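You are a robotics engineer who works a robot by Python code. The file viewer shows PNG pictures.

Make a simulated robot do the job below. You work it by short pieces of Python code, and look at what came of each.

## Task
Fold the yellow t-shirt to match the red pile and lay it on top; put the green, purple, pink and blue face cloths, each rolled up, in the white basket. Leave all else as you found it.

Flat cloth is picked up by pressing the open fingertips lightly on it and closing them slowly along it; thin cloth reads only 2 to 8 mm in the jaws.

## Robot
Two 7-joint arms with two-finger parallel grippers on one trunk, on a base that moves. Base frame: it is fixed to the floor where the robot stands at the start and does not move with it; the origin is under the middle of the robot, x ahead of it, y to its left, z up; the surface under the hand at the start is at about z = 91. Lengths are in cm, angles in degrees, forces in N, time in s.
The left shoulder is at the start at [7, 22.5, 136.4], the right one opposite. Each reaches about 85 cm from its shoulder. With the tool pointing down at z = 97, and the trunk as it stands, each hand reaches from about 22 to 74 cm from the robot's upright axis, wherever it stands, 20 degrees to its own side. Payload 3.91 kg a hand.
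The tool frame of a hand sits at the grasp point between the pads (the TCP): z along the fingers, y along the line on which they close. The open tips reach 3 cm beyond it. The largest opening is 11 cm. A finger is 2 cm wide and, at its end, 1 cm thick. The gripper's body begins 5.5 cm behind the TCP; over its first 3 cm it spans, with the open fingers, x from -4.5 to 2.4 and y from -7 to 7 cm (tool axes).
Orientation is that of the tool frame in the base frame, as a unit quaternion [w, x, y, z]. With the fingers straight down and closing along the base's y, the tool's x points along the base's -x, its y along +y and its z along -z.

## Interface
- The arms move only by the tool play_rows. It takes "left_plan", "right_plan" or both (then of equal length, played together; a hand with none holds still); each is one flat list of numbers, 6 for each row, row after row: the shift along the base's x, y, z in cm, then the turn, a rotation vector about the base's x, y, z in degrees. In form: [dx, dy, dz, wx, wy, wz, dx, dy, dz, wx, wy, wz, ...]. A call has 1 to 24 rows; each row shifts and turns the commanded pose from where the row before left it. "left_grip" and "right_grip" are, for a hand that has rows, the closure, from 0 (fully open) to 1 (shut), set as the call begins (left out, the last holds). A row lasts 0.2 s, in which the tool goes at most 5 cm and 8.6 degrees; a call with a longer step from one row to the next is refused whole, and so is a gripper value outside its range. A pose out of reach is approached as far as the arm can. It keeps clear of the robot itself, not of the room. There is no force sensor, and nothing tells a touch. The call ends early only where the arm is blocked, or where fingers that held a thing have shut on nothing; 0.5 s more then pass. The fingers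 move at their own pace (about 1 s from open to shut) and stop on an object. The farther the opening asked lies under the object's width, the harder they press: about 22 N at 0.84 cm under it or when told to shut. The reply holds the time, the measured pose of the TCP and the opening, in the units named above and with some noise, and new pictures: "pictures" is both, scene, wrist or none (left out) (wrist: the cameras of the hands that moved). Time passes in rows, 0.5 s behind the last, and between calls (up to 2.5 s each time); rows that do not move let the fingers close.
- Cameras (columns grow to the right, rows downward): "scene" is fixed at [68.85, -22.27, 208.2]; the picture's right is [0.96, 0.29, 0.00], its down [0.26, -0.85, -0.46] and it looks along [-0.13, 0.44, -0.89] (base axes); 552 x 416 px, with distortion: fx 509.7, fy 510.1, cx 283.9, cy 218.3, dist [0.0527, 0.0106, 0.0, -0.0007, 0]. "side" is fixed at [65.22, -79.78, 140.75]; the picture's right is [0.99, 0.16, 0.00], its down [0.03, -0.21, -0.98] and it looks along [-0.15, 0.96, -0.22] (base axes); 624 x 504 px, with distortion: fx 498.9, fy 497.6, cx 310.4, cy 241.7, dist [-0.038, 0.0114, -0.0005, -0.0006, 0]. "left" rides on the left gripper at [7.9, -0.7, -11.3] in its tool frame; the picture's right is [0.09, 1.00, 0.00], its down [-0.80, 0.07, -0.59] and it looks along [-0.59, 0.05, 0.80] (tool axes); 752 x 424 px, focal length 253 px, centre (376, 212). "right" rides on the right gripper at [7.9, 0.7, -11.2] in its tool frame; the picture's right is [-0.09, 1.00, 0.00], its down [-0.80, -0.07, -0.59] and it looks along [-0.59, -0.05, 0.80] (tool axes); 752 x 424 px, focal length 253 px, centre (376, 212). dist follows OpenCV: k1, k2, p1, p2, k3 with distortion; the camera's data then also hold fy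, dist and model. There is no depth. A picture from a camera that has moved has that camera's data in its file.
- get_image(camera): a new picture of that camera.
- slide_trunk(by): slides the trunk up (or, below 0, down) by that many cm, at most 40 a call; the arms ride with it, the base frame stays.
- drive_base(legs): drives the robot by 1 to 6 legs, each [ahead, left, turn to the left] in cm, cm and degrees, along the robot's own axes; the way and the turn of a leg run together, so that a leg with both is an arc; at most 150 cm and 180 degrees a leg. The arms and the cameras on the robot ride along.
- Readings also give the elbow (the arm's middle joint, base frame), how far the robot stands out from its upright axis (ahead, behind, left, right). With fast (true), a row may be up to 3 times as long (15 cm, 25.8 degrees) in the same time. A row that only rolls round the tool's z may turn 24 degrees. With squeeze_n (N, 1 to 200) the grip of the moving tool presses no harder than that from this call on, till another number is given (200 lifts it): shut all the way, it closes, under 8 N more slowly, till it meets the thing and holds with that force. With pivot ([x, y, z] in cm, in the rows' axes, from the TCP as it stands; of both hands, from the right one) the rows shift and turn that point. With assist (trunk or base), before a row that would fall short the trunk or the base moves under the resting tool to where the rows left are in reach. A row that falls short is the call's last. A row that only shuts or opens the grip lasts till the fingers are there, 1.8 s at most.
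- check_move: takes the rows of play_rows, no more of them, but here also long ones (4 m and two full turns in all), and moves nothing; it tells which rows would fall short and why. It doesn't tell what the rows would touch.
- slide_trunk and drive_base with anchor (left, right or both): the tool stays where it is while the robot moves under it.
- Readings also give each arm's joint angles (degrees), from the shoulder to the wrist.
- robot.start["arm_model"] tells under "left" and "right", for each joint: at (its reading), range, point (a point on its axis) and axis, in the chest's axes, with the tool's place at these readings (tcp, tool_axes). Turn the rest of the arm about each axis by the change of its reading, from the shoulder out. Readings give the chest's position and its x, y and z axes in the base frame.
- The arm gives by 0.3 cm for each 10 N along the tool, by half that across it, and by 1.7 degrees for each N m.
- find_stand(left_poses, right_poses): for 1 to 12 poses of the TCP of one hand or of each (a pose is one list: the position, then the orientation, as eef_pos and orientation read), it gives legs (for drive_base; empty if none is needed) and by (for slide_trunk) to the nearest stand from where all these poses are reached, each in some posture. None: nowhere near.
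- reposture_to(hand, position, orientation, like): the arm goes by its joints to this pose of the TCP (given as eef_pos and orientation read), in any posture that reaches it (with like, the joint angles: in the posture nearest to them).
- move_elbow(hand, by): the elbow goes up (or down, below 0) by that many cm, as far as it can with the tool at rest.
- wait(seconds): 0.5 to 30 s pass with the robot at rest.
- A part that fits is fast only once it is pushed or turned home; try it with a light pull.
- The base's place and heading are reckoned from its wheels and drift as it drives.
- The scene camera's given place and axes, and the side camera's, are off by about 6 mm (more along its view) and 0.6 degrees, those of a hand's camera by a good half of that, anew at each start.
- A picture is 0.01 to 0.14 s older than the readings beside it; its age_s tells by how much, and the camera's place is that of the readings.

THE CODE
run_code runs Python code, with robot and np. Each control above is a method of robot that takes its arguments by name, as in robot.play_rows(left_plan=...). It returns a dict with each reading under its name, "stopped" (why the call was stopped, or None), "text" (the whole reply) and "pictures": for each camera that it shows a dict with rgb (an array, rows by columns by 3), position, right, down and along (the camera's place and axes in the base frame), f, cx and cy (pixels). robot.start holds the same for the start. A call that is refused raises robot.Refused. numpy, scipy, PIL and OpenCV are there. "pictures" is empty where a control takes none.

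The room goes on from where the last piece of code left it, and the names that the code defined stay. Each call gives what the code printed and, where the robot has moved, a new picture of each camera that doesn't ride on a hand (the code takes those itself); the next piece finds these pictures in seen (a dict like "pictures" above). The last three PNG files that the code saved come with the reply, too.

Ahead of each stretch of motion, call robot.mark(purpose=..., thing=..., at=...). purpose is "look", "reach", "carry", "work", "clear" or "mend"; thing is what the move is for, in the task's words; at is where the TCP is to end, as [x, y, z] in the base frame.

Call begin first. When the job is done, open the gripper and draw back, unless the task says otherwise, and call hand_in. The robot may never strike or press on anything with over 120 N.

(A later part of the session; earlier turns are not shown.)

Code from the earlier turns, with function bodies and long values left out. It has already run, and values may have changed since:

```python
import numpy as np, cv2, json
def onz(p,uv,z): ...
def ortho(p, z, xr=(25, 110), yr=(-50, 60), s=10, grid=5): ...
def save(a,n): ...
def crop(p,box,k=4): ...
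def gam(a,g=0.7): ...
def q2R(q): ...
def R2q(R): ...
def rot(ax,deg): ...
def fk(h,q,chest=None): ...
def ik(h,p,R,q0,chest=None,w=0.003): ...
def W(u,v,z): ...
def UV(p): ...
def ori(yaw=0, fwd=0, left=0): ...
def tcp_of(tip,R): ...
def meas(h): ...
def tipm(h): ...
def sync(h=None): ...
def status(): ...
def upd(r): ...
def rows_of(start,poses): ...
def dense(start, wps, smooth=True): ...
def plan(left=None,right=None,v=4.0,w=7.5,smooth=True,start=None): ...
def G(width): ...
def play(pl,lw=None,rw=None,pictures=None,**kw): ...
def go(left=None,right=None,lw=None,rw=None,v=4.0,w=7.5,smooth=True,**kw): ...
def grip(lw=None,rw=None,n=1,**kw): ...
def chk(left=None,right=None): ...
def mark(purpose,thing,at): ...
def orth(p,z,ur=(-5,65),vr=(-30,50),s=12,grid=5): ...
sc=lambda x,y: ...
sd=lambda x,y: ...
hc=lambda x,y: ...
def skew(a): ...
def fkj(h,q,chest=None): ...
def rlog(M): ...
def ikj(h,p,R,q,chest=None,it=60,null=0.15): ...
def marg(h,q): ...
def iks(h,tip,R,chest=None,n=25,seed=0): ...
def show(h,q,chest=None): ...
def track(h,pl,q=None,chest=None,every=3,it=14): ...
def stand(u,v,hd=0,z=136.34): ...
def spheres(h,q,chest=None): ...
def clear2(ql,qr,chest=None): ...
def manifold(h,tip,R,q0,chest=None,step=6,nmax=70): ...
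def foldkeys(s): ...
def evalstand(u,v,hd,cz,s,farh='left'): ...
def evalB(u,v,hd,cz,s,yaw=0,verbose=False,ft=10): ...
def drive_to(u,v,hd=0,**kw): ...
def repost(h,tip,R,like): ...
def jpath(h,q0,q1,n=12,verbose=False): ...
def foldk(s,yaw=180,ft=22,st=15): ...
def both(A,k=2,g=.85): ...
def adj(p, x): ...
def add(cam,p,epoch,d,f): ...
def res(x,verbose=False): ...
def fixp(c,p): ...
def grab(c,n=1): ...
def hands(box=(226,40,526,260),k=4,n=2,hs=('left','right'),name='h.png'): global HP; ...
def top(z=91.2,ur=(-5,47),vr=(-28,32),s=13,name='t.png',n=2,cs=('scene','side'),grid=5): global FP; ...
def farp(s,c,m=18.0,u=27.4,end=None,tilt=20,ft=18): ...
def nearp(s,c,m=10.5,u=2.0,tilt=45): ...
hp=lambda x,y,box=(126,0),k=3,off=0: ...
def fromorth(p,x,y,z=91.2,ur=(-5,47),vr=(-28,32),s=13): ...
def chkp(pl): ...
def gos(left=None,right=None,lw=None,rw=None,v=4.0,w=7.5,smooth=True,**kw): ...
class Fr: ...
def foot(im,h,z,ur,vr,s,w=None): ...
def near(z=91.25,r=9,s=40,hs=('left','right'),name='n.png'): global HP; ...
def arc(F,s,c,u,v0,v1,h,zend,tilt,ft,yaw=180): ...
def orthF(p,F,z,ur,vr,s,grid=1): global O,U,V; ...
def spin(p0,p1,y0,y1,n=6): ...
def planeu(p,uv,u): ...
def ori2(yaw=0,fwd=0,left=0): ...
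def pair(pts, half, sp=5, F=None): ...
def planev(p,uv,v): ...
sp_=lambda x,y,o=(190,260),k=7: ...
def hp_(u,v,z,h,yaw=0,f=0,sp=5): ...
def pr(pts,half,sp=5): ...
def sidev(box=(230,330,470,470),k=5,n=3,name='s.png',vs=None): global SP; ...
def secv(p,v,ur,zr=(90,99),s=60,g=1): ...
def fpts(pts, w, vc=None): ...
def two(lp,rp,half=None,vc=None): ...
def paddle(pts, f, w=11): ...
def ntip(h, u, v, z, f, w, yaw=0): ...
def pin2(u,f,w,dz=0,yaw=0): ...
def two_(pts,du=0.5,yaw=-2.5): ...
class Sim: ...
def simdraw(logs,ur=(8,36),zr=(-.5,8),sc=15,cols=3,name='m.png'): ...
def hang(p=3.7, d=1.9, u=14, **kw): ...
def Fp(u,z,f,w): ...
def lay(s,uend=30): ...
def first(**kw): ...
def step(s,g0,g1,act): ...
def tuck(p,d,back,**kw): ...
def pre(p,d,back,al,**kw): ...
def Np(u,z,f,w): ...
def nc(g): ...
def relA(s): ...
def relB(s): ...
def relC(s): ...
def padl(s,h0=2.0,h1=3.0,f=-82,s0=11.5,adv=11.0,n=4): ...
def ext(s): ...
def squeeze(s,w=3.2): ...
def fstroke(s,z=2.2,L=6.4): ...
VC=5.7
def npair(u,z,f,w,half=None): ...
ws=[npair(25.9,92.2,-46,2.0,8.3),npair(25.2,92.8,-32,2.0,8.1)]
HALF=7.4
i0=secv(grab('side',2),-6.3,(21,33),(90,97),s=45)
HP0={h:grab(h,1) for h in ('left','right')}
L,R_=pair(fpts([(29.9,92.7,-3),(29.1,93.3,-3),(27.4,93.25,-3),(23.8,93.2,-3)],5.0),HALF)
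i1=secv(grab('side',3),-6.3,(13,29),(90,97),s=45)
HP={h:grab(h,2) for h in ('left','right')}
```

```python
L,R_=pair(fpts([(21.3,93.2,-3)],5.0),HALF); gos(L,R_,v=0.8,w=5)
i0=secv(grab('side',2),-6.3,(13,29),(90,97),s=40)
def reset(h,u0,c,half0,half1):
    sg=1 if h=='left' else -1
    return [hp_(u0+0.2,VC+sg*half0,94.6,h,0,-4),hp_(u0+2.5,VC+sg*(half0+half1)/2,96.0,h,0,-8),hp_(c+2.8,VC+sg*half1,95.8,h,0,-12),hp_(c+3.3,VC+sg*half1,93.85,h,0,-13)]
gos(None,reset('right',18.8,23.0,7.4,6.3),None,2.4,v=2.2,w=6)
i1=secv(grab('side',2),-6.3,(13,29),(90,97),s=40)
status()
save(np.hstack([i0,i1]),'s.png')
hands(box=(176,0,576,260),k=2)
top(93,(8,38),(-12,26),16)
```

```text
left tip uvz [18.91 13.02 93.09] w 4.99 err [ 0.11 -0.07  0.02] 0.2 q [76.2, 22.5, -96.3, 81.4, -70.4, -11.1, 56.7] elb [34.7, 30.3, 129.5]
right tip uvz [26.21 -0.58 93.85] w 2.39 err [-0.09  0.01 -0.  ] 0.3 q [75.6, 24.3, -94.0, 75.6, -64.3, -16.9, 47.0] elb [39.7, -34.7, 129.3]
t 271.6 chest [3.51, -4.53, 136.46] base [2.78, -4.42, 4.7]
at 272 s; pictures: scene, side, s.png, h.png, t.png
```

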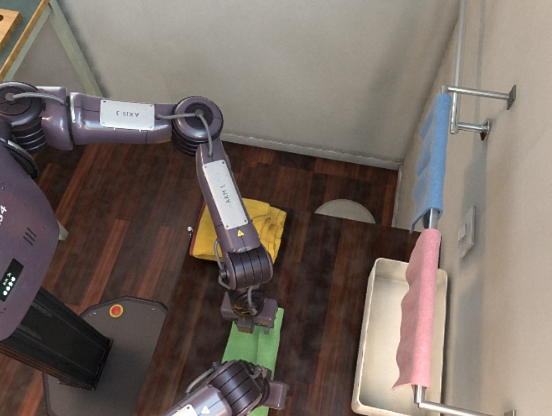

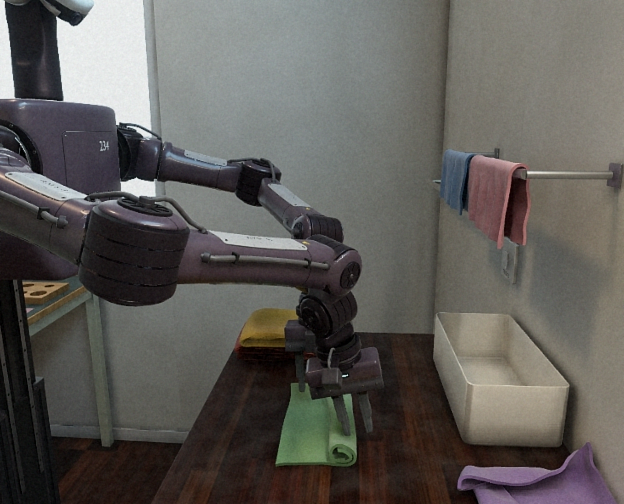

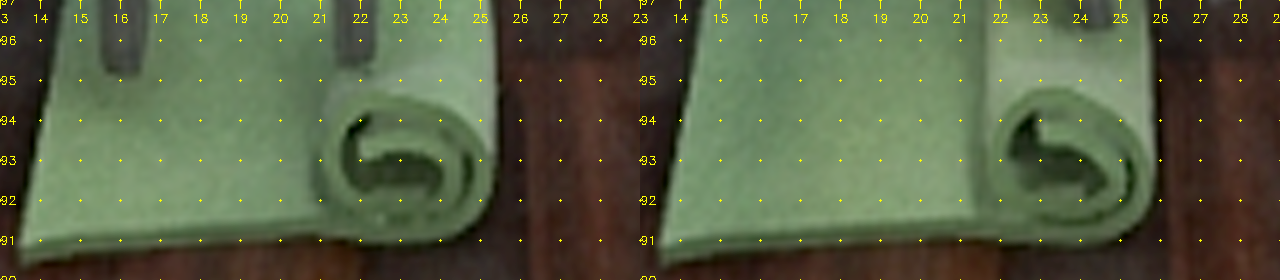

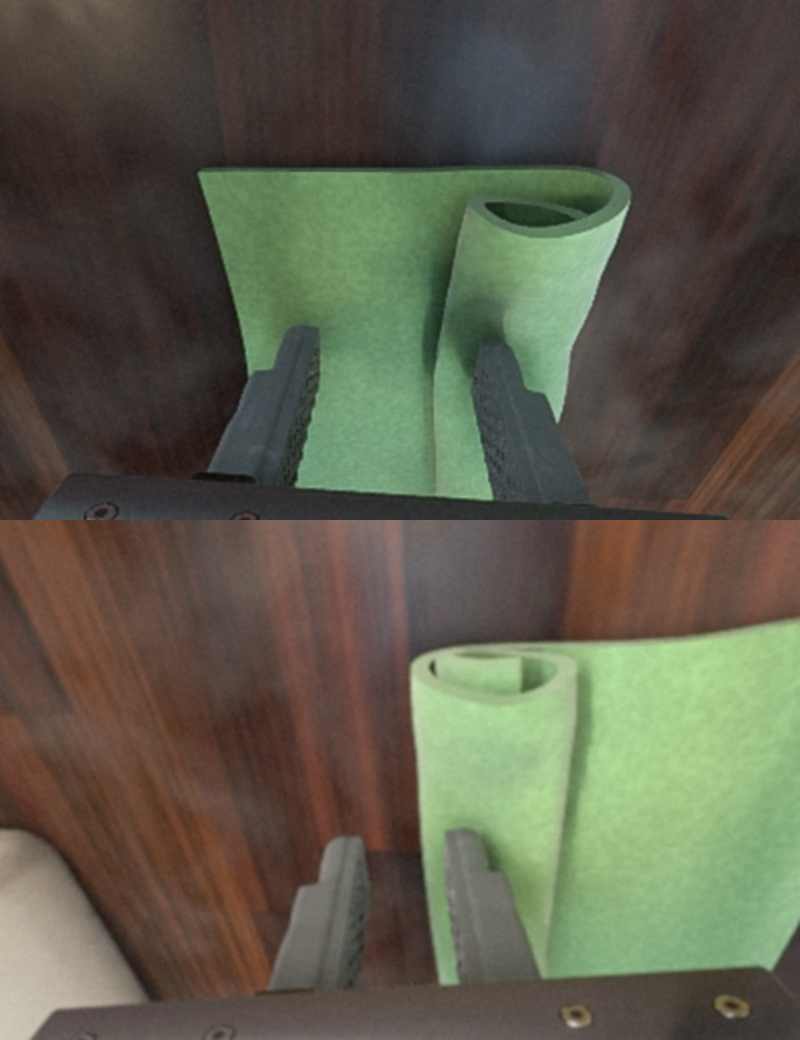

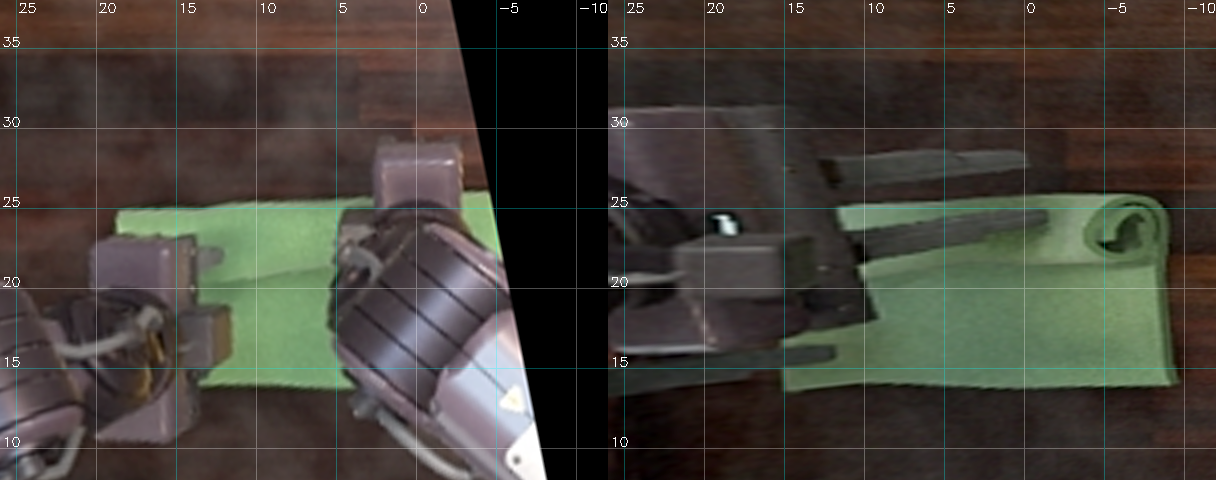

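```python
gos(reset('left',18.8,22.8,7.4,6.3),None,2.4,None,v=2.2,w=6)
HALF=6.3
HP0={h:grab(h,1) for h in ('left','right')}
def rack(u0,pts): return [(u0-2*a,z,f) for a,z,f in pts]
RK=[(1.8,93.85,-13),(2.7,93.7,-6),(3.3,93.75,3)]
L,R_=two(rack(26.1,RK),rack(26.3,RK)); gos(L,R_,v=1.0,w=6)
i0=secv(grab('side',2),-6.3,(10,26),(90,97),s=40)
HP={h:grab(h,1) for h in ('left','right')}
save(i0,'s.png')
save(np.vstack([np.hstack([gam(crop(P[h],(201,20,551,260),2),.85) for P in (HP0,HP)]) for h in HP]),'h.png')
```

```text
at 276 s; pictures: scene, side, s.png, h.png
```

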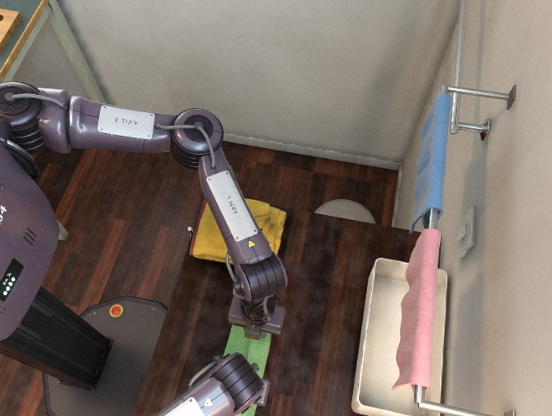

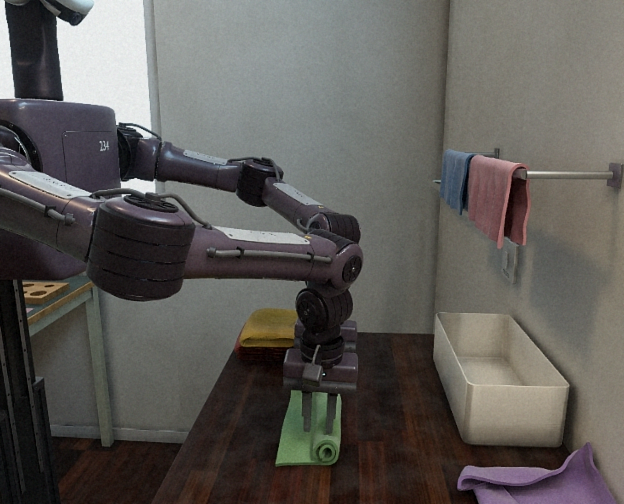

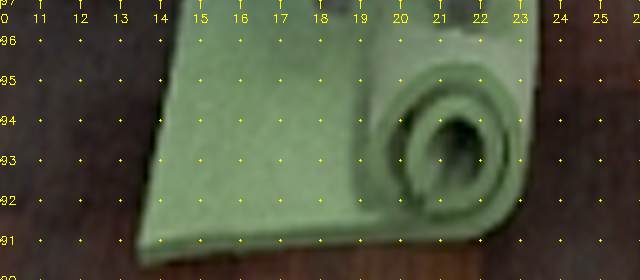

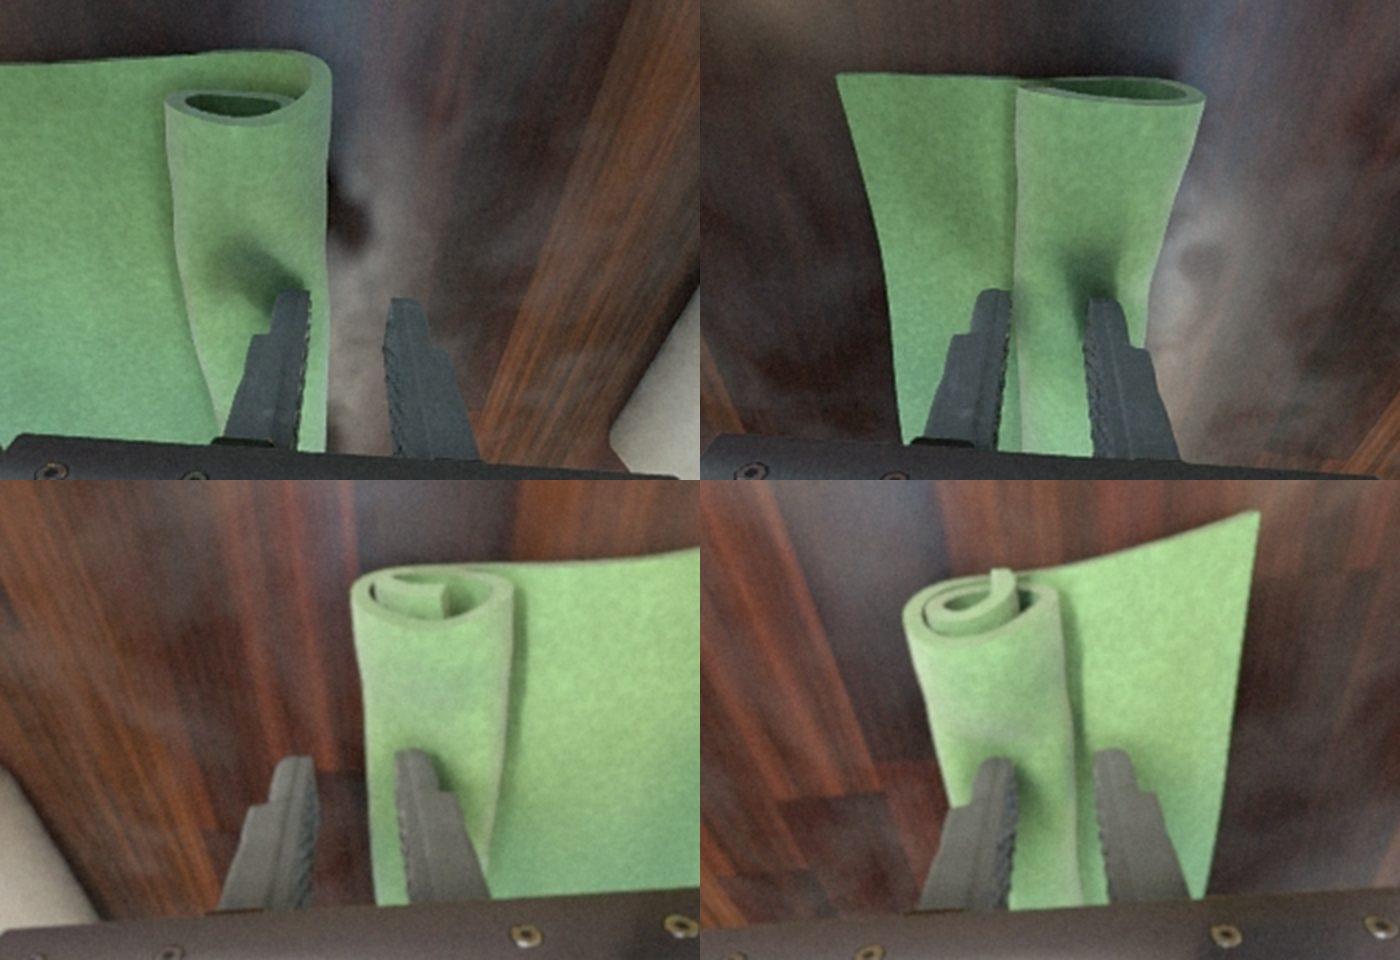

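```python
L,R_=two([(16.1,93.85,3)],[(16.3,93.85,3)]); gos(L,R_,v=1.0,w=6)
i0=secv(grab('side',2),-6.3,(10,26),(90,97),s=40)
def reset2(h,u0,c,z=94.2,half=None):
    v=VC+(HALF if half is None else half)*(1 if h=='left' else -1)
    return [hp_(u0+0.2,v,95.3,h,0,1),hp_(u0+2.5,v,96.5,h,0,-5),hp_(c+3.0,v,96.2,h,0,-12),hp_(c+3.4,v,z,h,0,-13)]
gos(None,reset2('right',16.3,19.8),v=2.2,w=6)
i1=secv(grab('side',2),-6.3,(10,26),(90,97),s=40)
save(np.hstack([i0,i1]),'s.png')
hands(box=(176,0,576,260),k=2)
top(93,(8,38),(-12,26),16)
```

```text
at 279 s; pictures: scene, side, s.png, h.png, t.png
```

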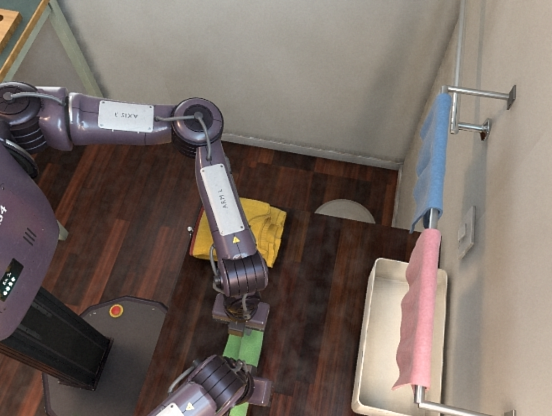

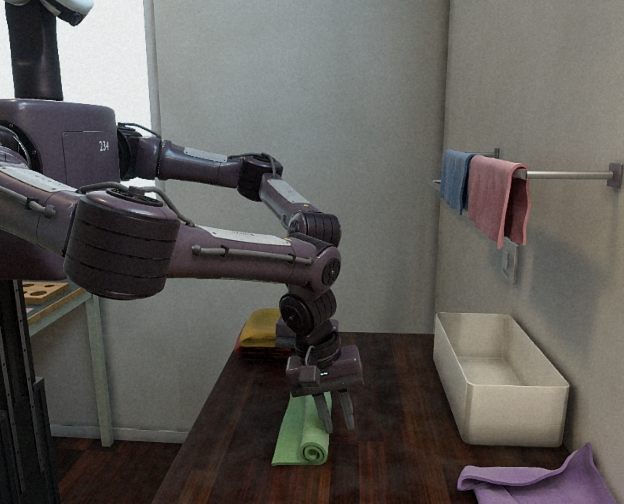

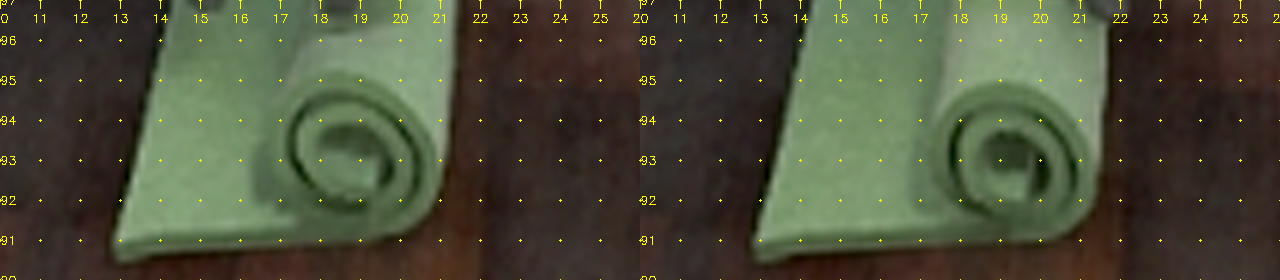

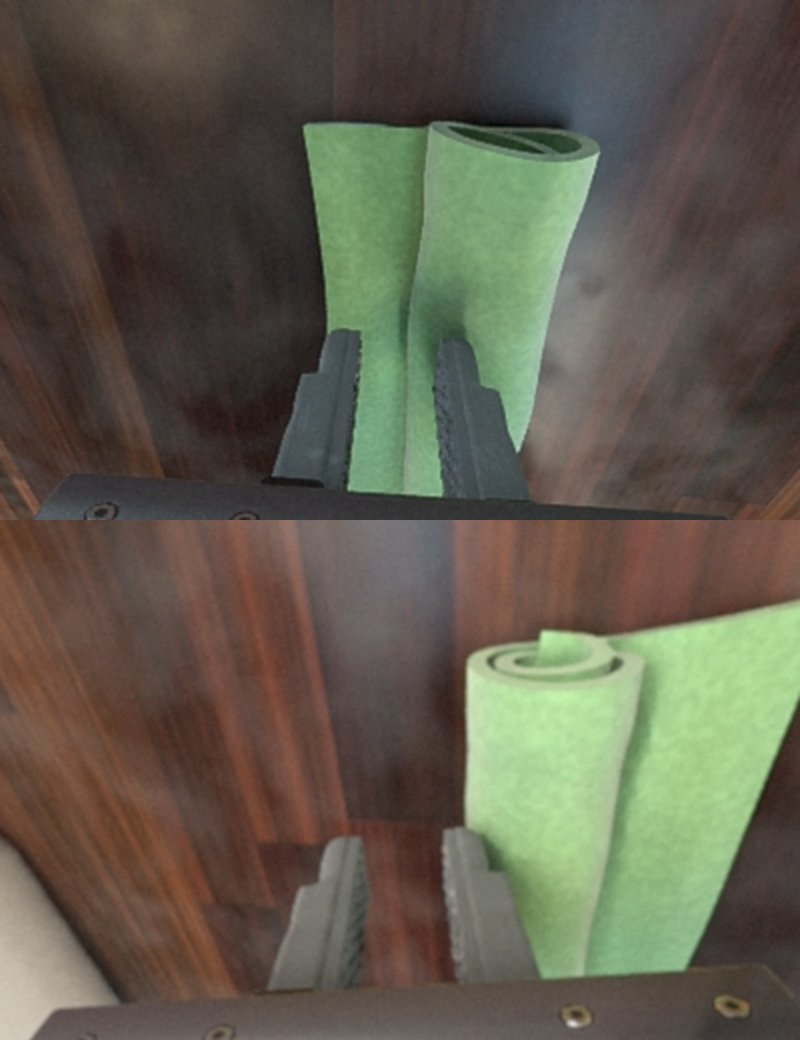

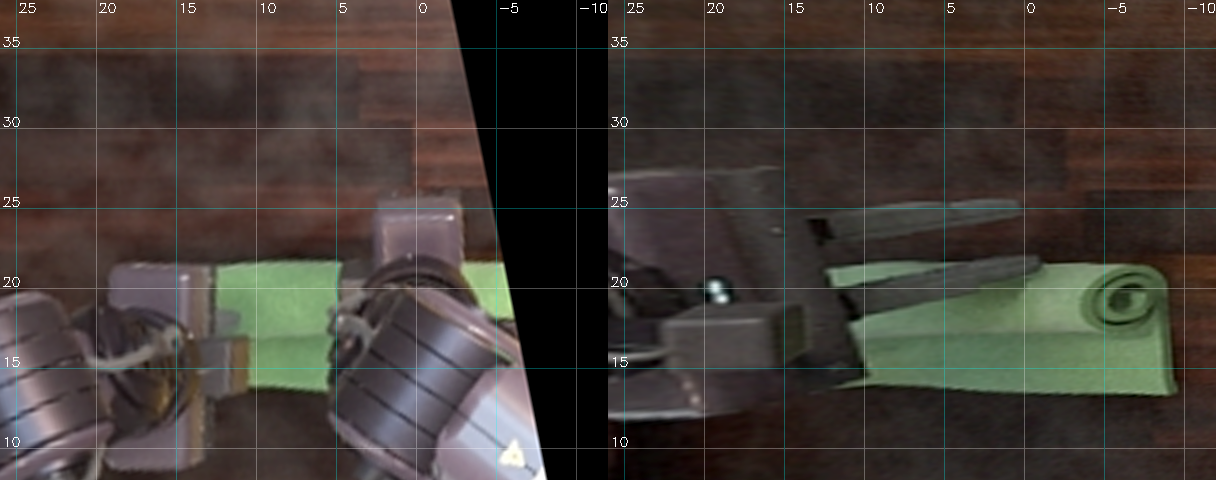

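```python
gos(reset2('left',16.1,19.1,94.1),None,v=2.2,w=6)
RK=[(0.6,94.05,-13),(2.1,94.1,-13),(3.0,94.0,-6),(3.6,94.0,3),(5.5,94.0,5)]
L,R_=two(rack(22.5,RK),rack(22.9,RK)); gos(L,R_,v=1.0,w=6)
status()
save(secv(grab('side',3),-6.3,(8,22),(90,97),s=50),'s.png')
hands(box=(176,0,576,260),k=2)
top(93,(4,34),(-12,26),16)
```

```text
left tip uvz [11.66 11.94 93.97] w 2.39 err [ 0.17 -0.05 -0.03] 0.1 q [79.3, 23.2, -100.6, 91.2, -72.5, -3.8, 67.2] elb [34.8, 30.7, 130.9]
right tip uvz [11.91 -0.6  93.93] w 2.39 err [-0.01 -0.01 -0.07] 0.5 q [79.7, 29.1, -101.1, 94.4, -71.8, -4.2, 64.7] elb [39.3, -37.1, 131.2]
t 283.9 chest [3.43, -4.55, 136.43] base [2.78, -4.42, 4.7]
at 284 s; pictures: scene, side, s.png, h.png, t.png
```

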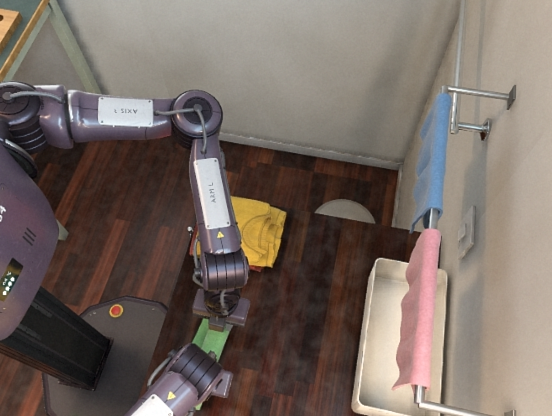

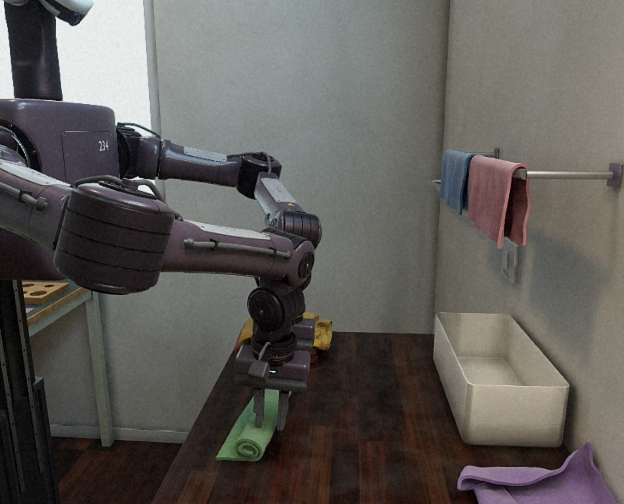

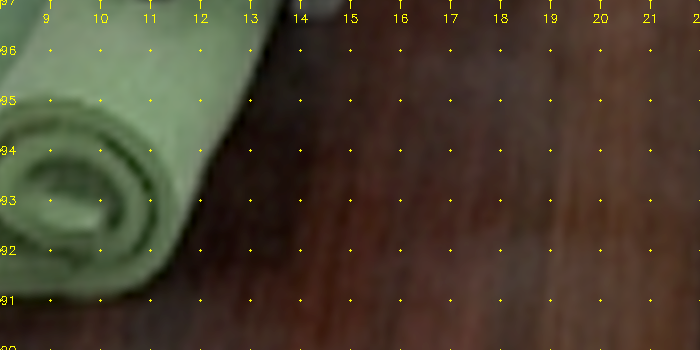

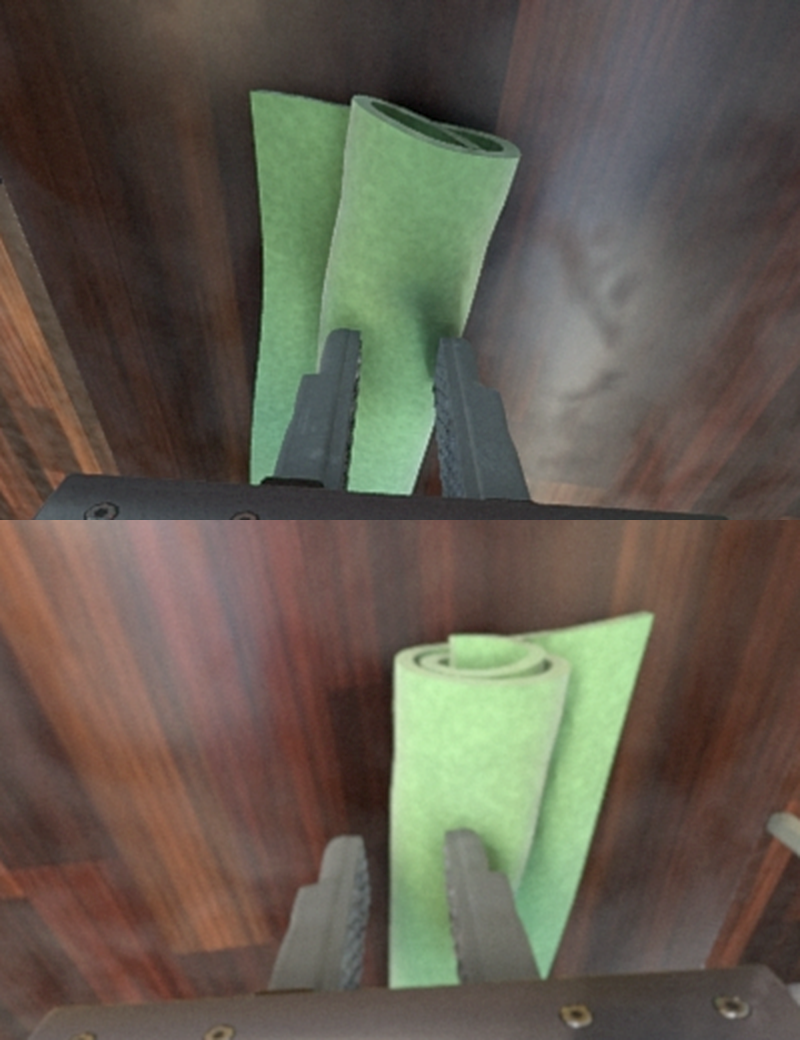

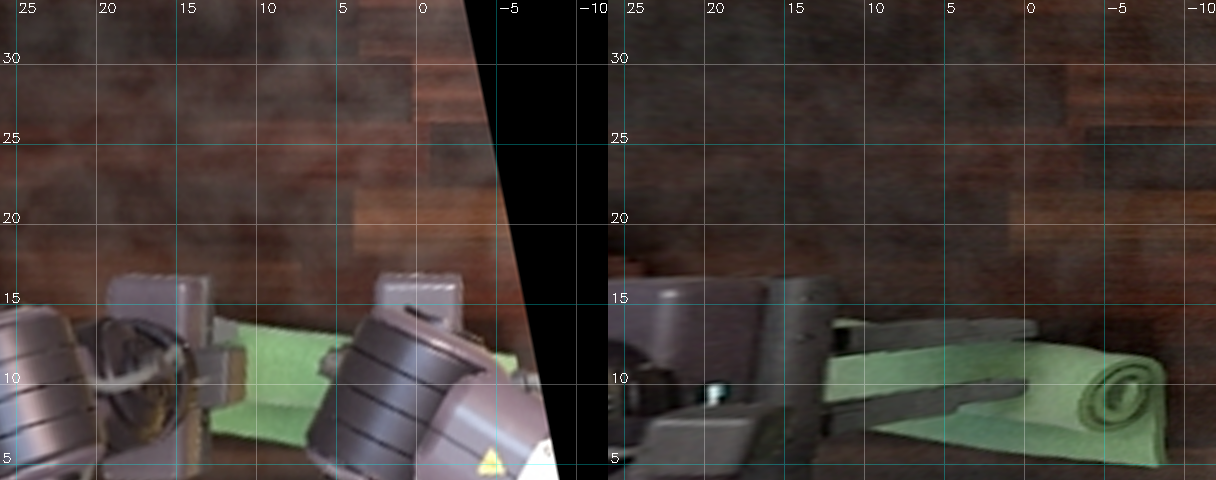

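```python
HP={h:grab(h,2) for h in ('left','right')}
save(np.hstack([orth(HP['left'],93.1,(3,18),(5,23),36,1),orth(HP['right'],93.1,(3,18),(-10,8),36,1)]),'n.png')
save(secv(grab('side',3),-6.0,(2,16),(90,97),s=60),'s.png')
print([UV(onz(HP['left'],(176+x/2,y/2),91.4)).round(1) for x,y in ((251,92),(262,270),(250,470))])
print([UV(onz(HP['right'],(176+x/2,(y-520)/2),91.4)).round(1) for x,y in ((653,614),(600,800),(548,975))])
```

```text
[array([ 6.8, 18.2, 91.4]), array([ 6.6, 13. , 91.4]), array([ 5.1,  2.6, 91.4])]
[array([ 4.3, -6. , 91.4]), array([ 4.8, -0.5, 91.4]), array([ 5.7,  8. , 91.4])]
at 284 s; pictures: n.png, s.png
```

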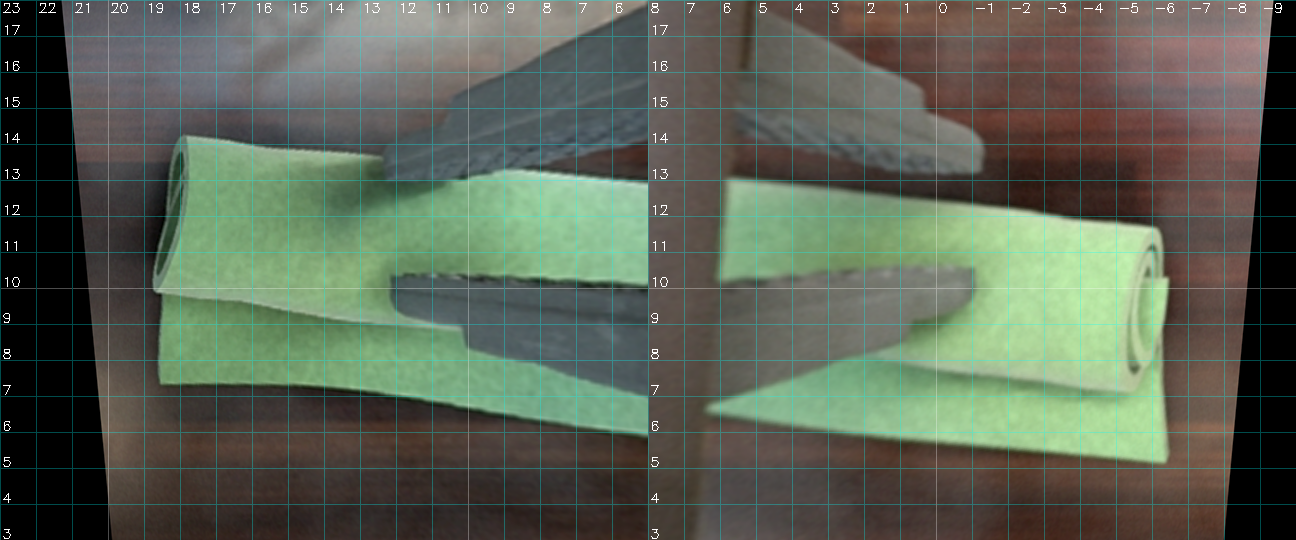

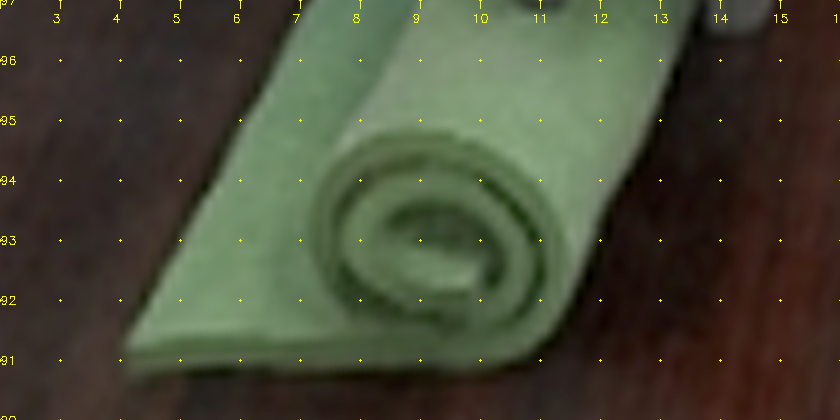

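```python
FR=Fr(10.65,5.8,-6.5)
def fp(pts,half,F=None): return pair([(u,0,z,f) for u,z,f in pts],half,F=F or FR)
print(UV(FR.W(0,6.3,93)),UV(FR.W(0,-6.3,93)))
mark('work','green face cloth',FR.W(-6,0,96.5))
L,R_=fp([(1.3,95.3,-2),(1.0,95.2,-8),(0.9,93.55,-8)],6.3); gos(L,R_,1.2,1.2,v=1.0,w=6)
i0=secv(grab('side',2),-6.0,(1,15),(90,97),s=45)
L,R_=fp([(-0.8,93.5,-7),(-2.6,93.5,-1)],6.3); gos(L,R_,v=0.8,w=6)
i1=secv(grab('side',2),-5.7,(1,15),(90,97),s=45)
status()
save(np.hstack([i0,i1]),'s.png')
hands(box=(176,0,576,260),k=2)
```

```text
[11.36 12.06 93.  ] [ 9.94 -0.46 93.  ]
left tip uvz [ 8.91 12.32 93.46] w 1.24 err [ 0.13 -0.03 -0.04] 0.2 q [78.3, 27.2, -102.1, 102.2, -69.8, -13.2, 66.3] elb [33.8, 32.6, 130.5]
right tip uvz [ 7.37 -0.13 93.41] w 1.21 err [ 0.01  0.03 -0.09] 0.2 q [76.4, 33.2, -101.0, 108.2, -70.2, -16.9, 79.1] elb [38.1, -39.1, 129.9]
t 286.9 chest [3.39, -4.54, 136.44] base [2.78, -4.41, 4.7]
at 287 s; pictures: scene, side, s.png, h.png
```

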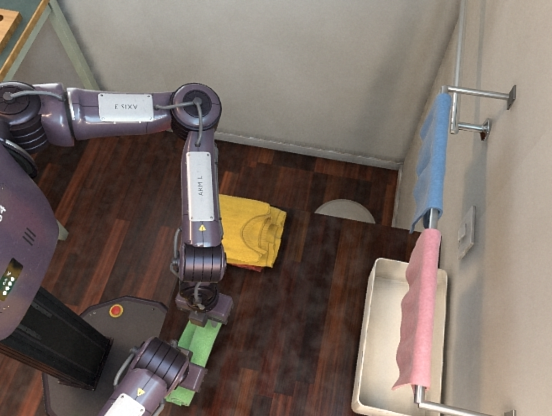

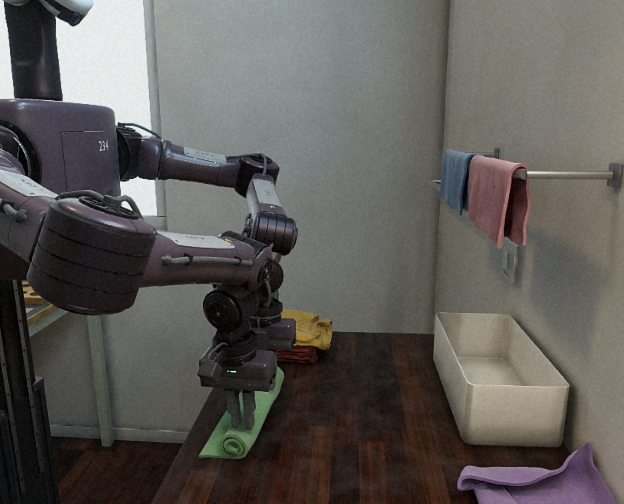

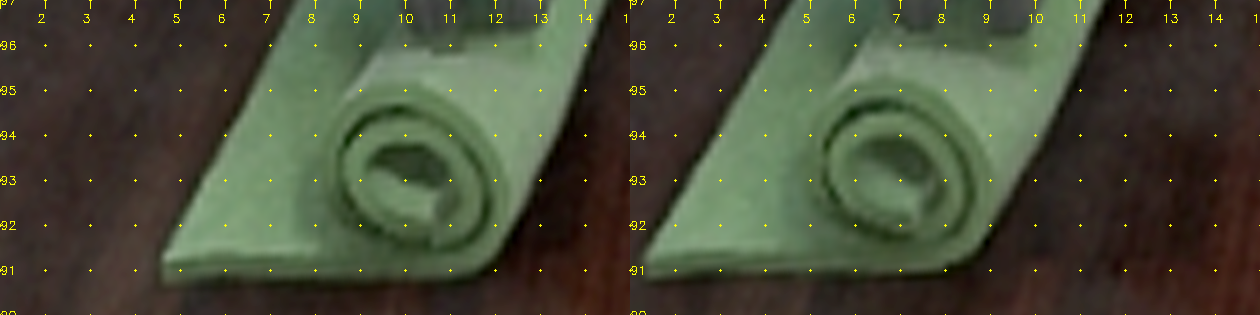

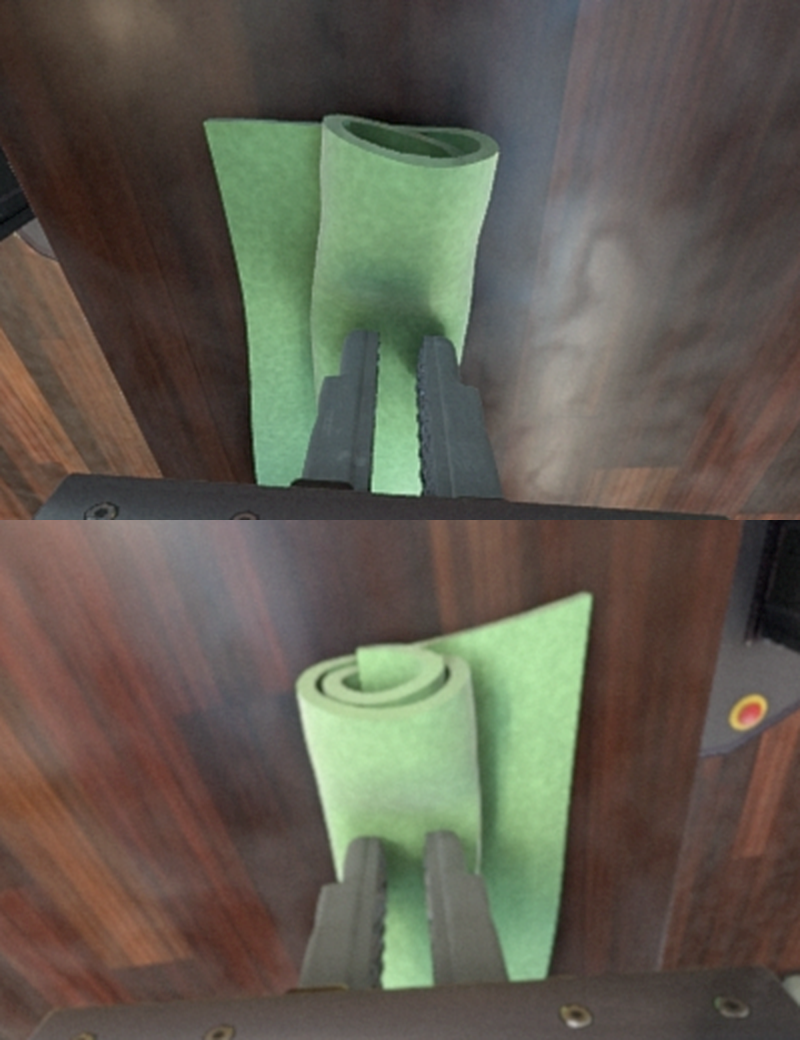

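```python
mark('work','green face cloth',FR.W(-1.2,0,95.6))
L,R_=fp([(-2.3,95.4,3),(-1.2,96.4,16),(-1.4,95.2,28),(-2.55,93.0,28)],6.3); gos(L,R_,5.8,5.8,v=1.3,w=6)
status()
i0=secv(grab('side',2),-5.6,(1,15),(90,98),s=45)
save(i0,'s.png')
hands(box=(176,0,576,260),k=2)
```

```text
left tip uvz [ 8.94 12.25 92.97] w 5.8 err [ 0.12 -0.09 -0.03] 0.2 q [87.8, 7.3, -121.8, 71.0, -69.6, 34.0, 56.9] elb [37.6, 23.0, 134.3]
right tip uvz [ 7.36 -0.15 92.94] w 5.83 err [-0.06 -0.   -0.06] 0.4 q [84.7, 21.3, -114.7, 82.0, -68.4, 26.2, 68.1] elb [40.7, -33.3, 133.0]
t 289.0 chest [3.45, -4.56, 136.47] base [2.78, -4.41, 4.7]
at 289 s; pictures: scene, side, s.png, h.png
```

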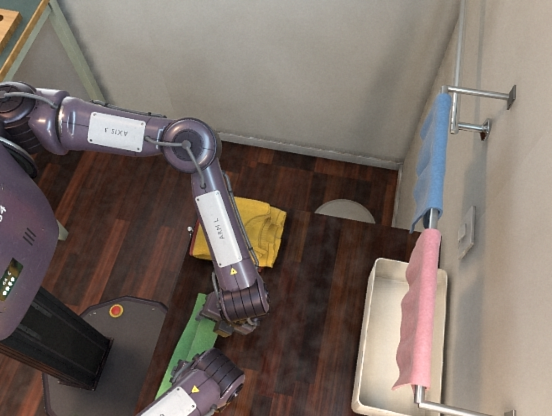

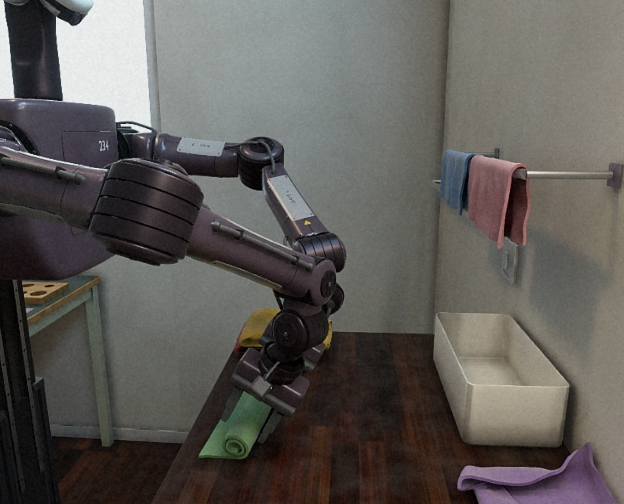

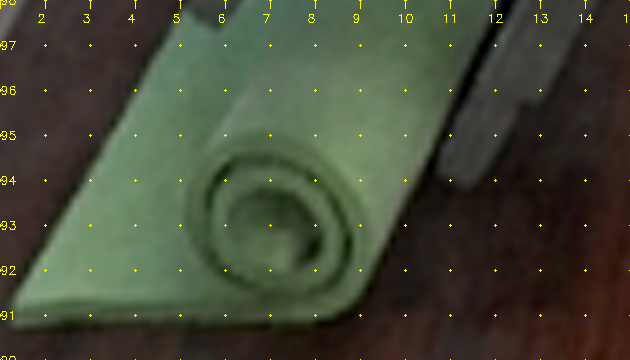

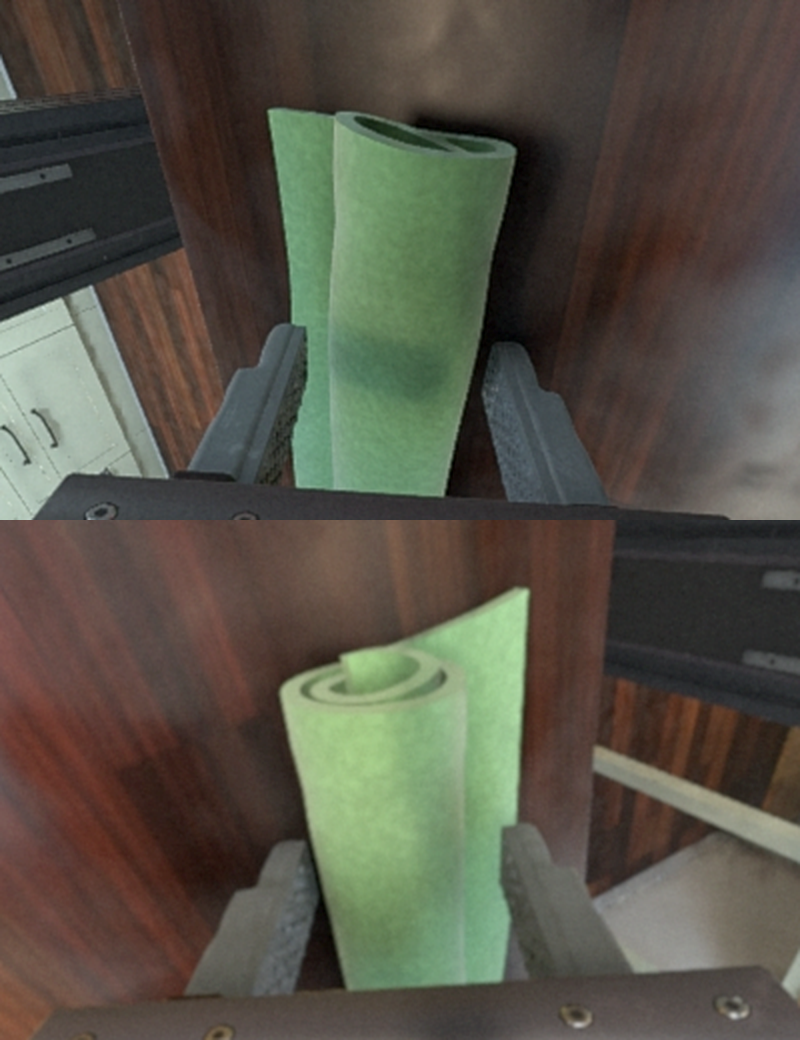

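```python
L,R_=fp([(-2.7,92.7,28),(-2.85,92.42,28)],6.3); gos(L,R_,2.8,2.8,v=0.35,w=6,smooth=False)
i0=secv(grab('side',2),-5.6,(1,15),(90,98),s=45)
VC=6.1
L1,R1=fp([(-2.2,92.8,5)],6.3)
L2,R2=pair([(9.4,VC,93.2,-25),(10.2,VC,93.55,-52)],6.3)
gos(L1+L2,R1+R2,v=1.0,w=7)
i1=secv(grab('side',3),-6.0,(1,15),(90,98),s=45)
status()
save(np.hstack([i0,i1]),'s.png')
hands(box=(176,0,576,260),k=2)
top(93.3,(-2,24),(-12,26),16)
```

```text
left tip uvz [10.22 12.33 93.66] w 2.75 err [ 0.01 -0.07  0.09] 0.4 q [81.4, 14.1, -132.5, 116.1, -49.8, -78.6, 91.9] elb [36.3, 26.7, 130.7]
right tip uvz [10.12 -0.2  93.56] w 2.83 err [-0.09 -0.03  0.  ] 0.4 q [87.1, 17.2, -142.1, 120.2, -26.4, -78.3, 76.2] elb [41.1, -31.7, 133.4]
t 293.2 chest [3.22, -4.55, 136.39] base [2.78, -4.41, 4.7]
at 293 s; pictures: scene, side, s.png, h.png, t.png
```

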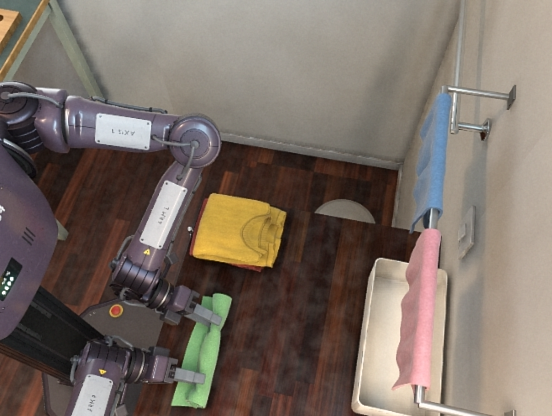

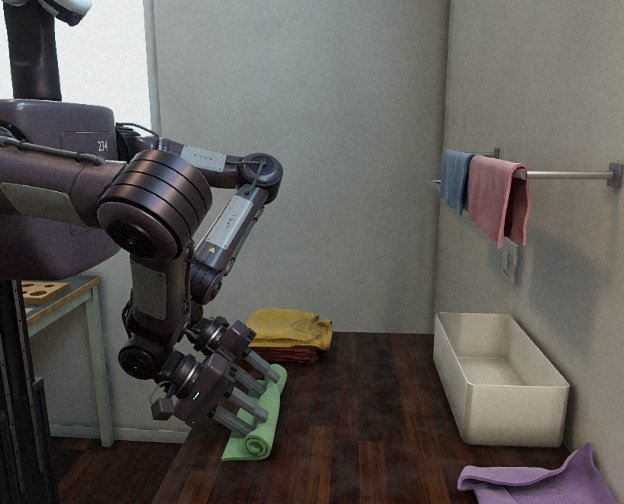

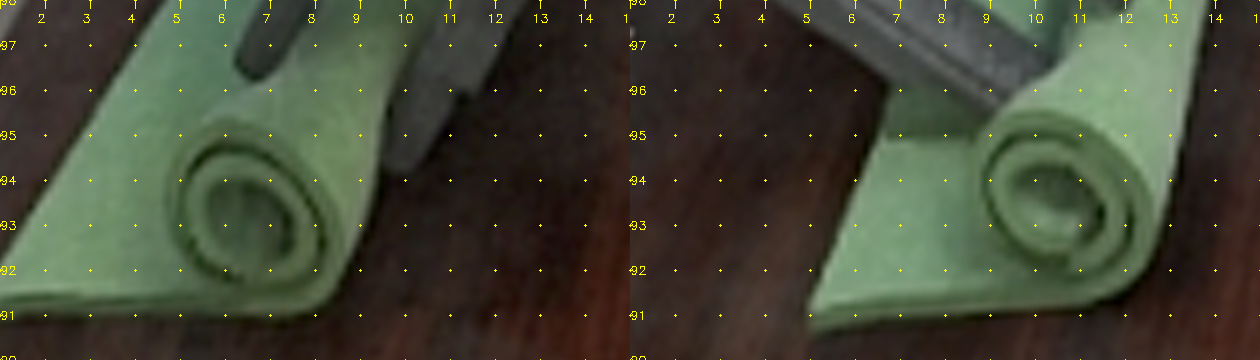

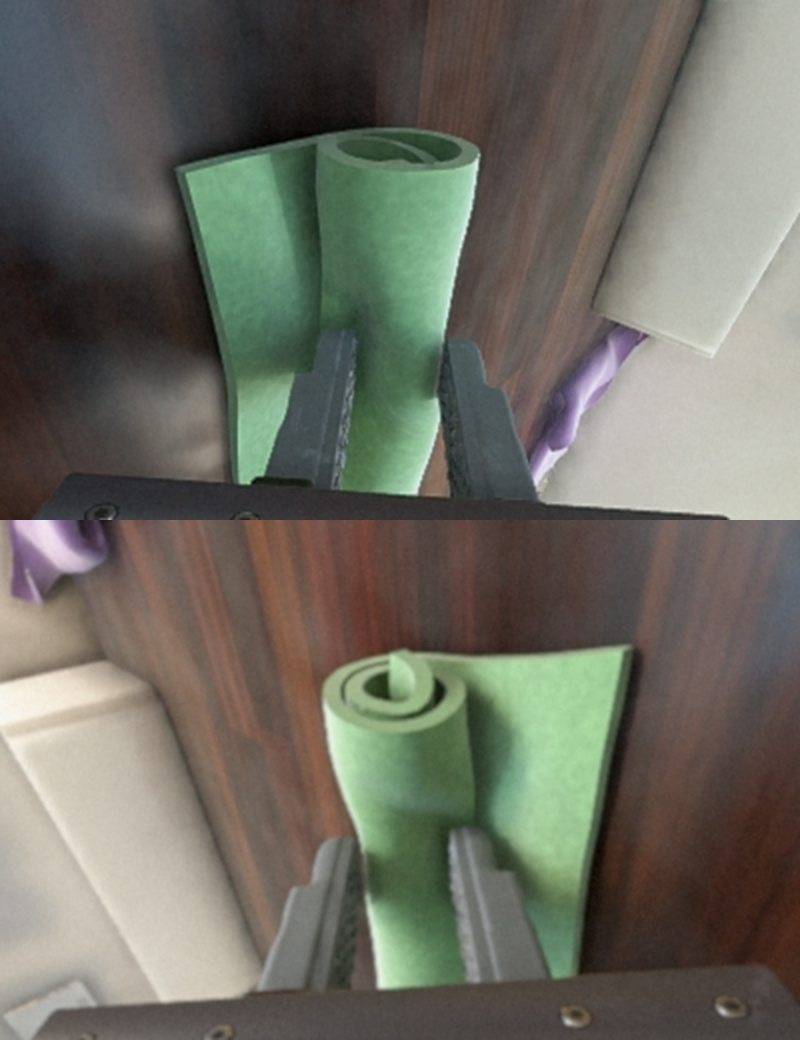

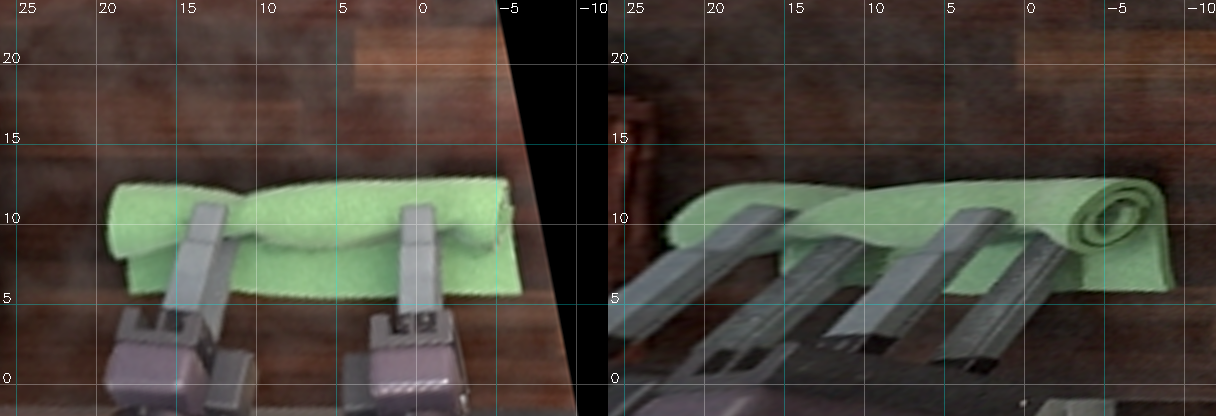

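```python
for uf,ff in ((7,-66),(6,-78)):
    L,R_=pair([(10.3,VC,95,-25),(10.8,VC,94.5,20),(10.5,VC,92.6,25),(9,VC,92.8,-20),(uf,VC,93.5,ff)],6.3)
    pl=plan(L,R_,3,7.5); print(uf,ff,len(pl['left']),chkp(pl))
    for h in pl: track(h,pl[h],every=len(pl[h])-1)
for u,f in ((7,35),(7,42),(10,35)):
    pl=plan([hp_(u,VC+2,97,'left',0,-10,0),hp_(u,VC,93.2,'left',0,f,0)],None,3,7.5); track('left',pl['left'],every=len(pl['left'])-1)
```

```text
7 -66 24 True
left 0 [ 8. 13. 96.] [  83.   17. -131.  118.  -47.  -73.   87.] 0.0 elb [ 36.  28. 132.]
left 23 [ 4. 13. 95.] [  72.   10. -138.  113.  -42. -101.   88.] 0.0 elb [ 36.  25. 126.]
right 0 [ 8. -0. 96.] [  86.   23. -137.  121.  -30.  -73.   73.] 0.0 elb [ 41. -34. 133.]
right 23 [ 4. -0. 95.] [  74.   12. -142.  115.  -42. -101.   92.] 0.0 elb [ 40. -29. 127.]
6 -78 26 True
left 0 [ 8. 13. 96.] [  83.   17. -131.  118.  -47.  -73.   87.] 0.0 elb [ 36.  28. 132.]
left 25 [ 3. 13. 94.] [  67.    4. -145.  106.  -37. -114.   89.] 0.0 elb [ 35.  22. 123.]
right 0 [ 8. -0. 96.] [  86.   22. -137.  121.  -30.  -73.   73.] 0.0 elb [ 41. -34. 133.]
right 25 [ 3. -0. 94.] [  68.    7. -146.  108.  -38. -114.   92.] 0.32 elb [ 39. -27. 124.]
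left 0 [ 8. 12. 96.] [  79.   19. -126.  118.  -50.  -75.   85.] 0.0 elb [ 35.  29. 130.]
left 12 [ 9.  6. 96.] [  86.   -9. -129.   55.  -72.   49.   62.] 0.0 elb [ 38.  14. 133.]
left 0 [ 8. 12. 96.] [  79.   19. -126.  118.  -50.  -75.   85.] 0.0 elb [ 35.  29. 130.]
left 13 [ 9.  6. 95.] [  86.  -17. -145.   47.  -64.   70.   62.] 0.0 elb [ 37.  11. 133.]
left 0 [ 8. 12. 96.] [  80.   19. -127.  117.  -50.  -74.   85.] 0.0 elb [ 36.  29. 130.]
left 12 [12.  6. 96.] [  86.  -16. -140.   44.  -69.   62.   58.] 0.0 elb [ 37.  11. 133.]
at 293 s; pictures: scene, side
```

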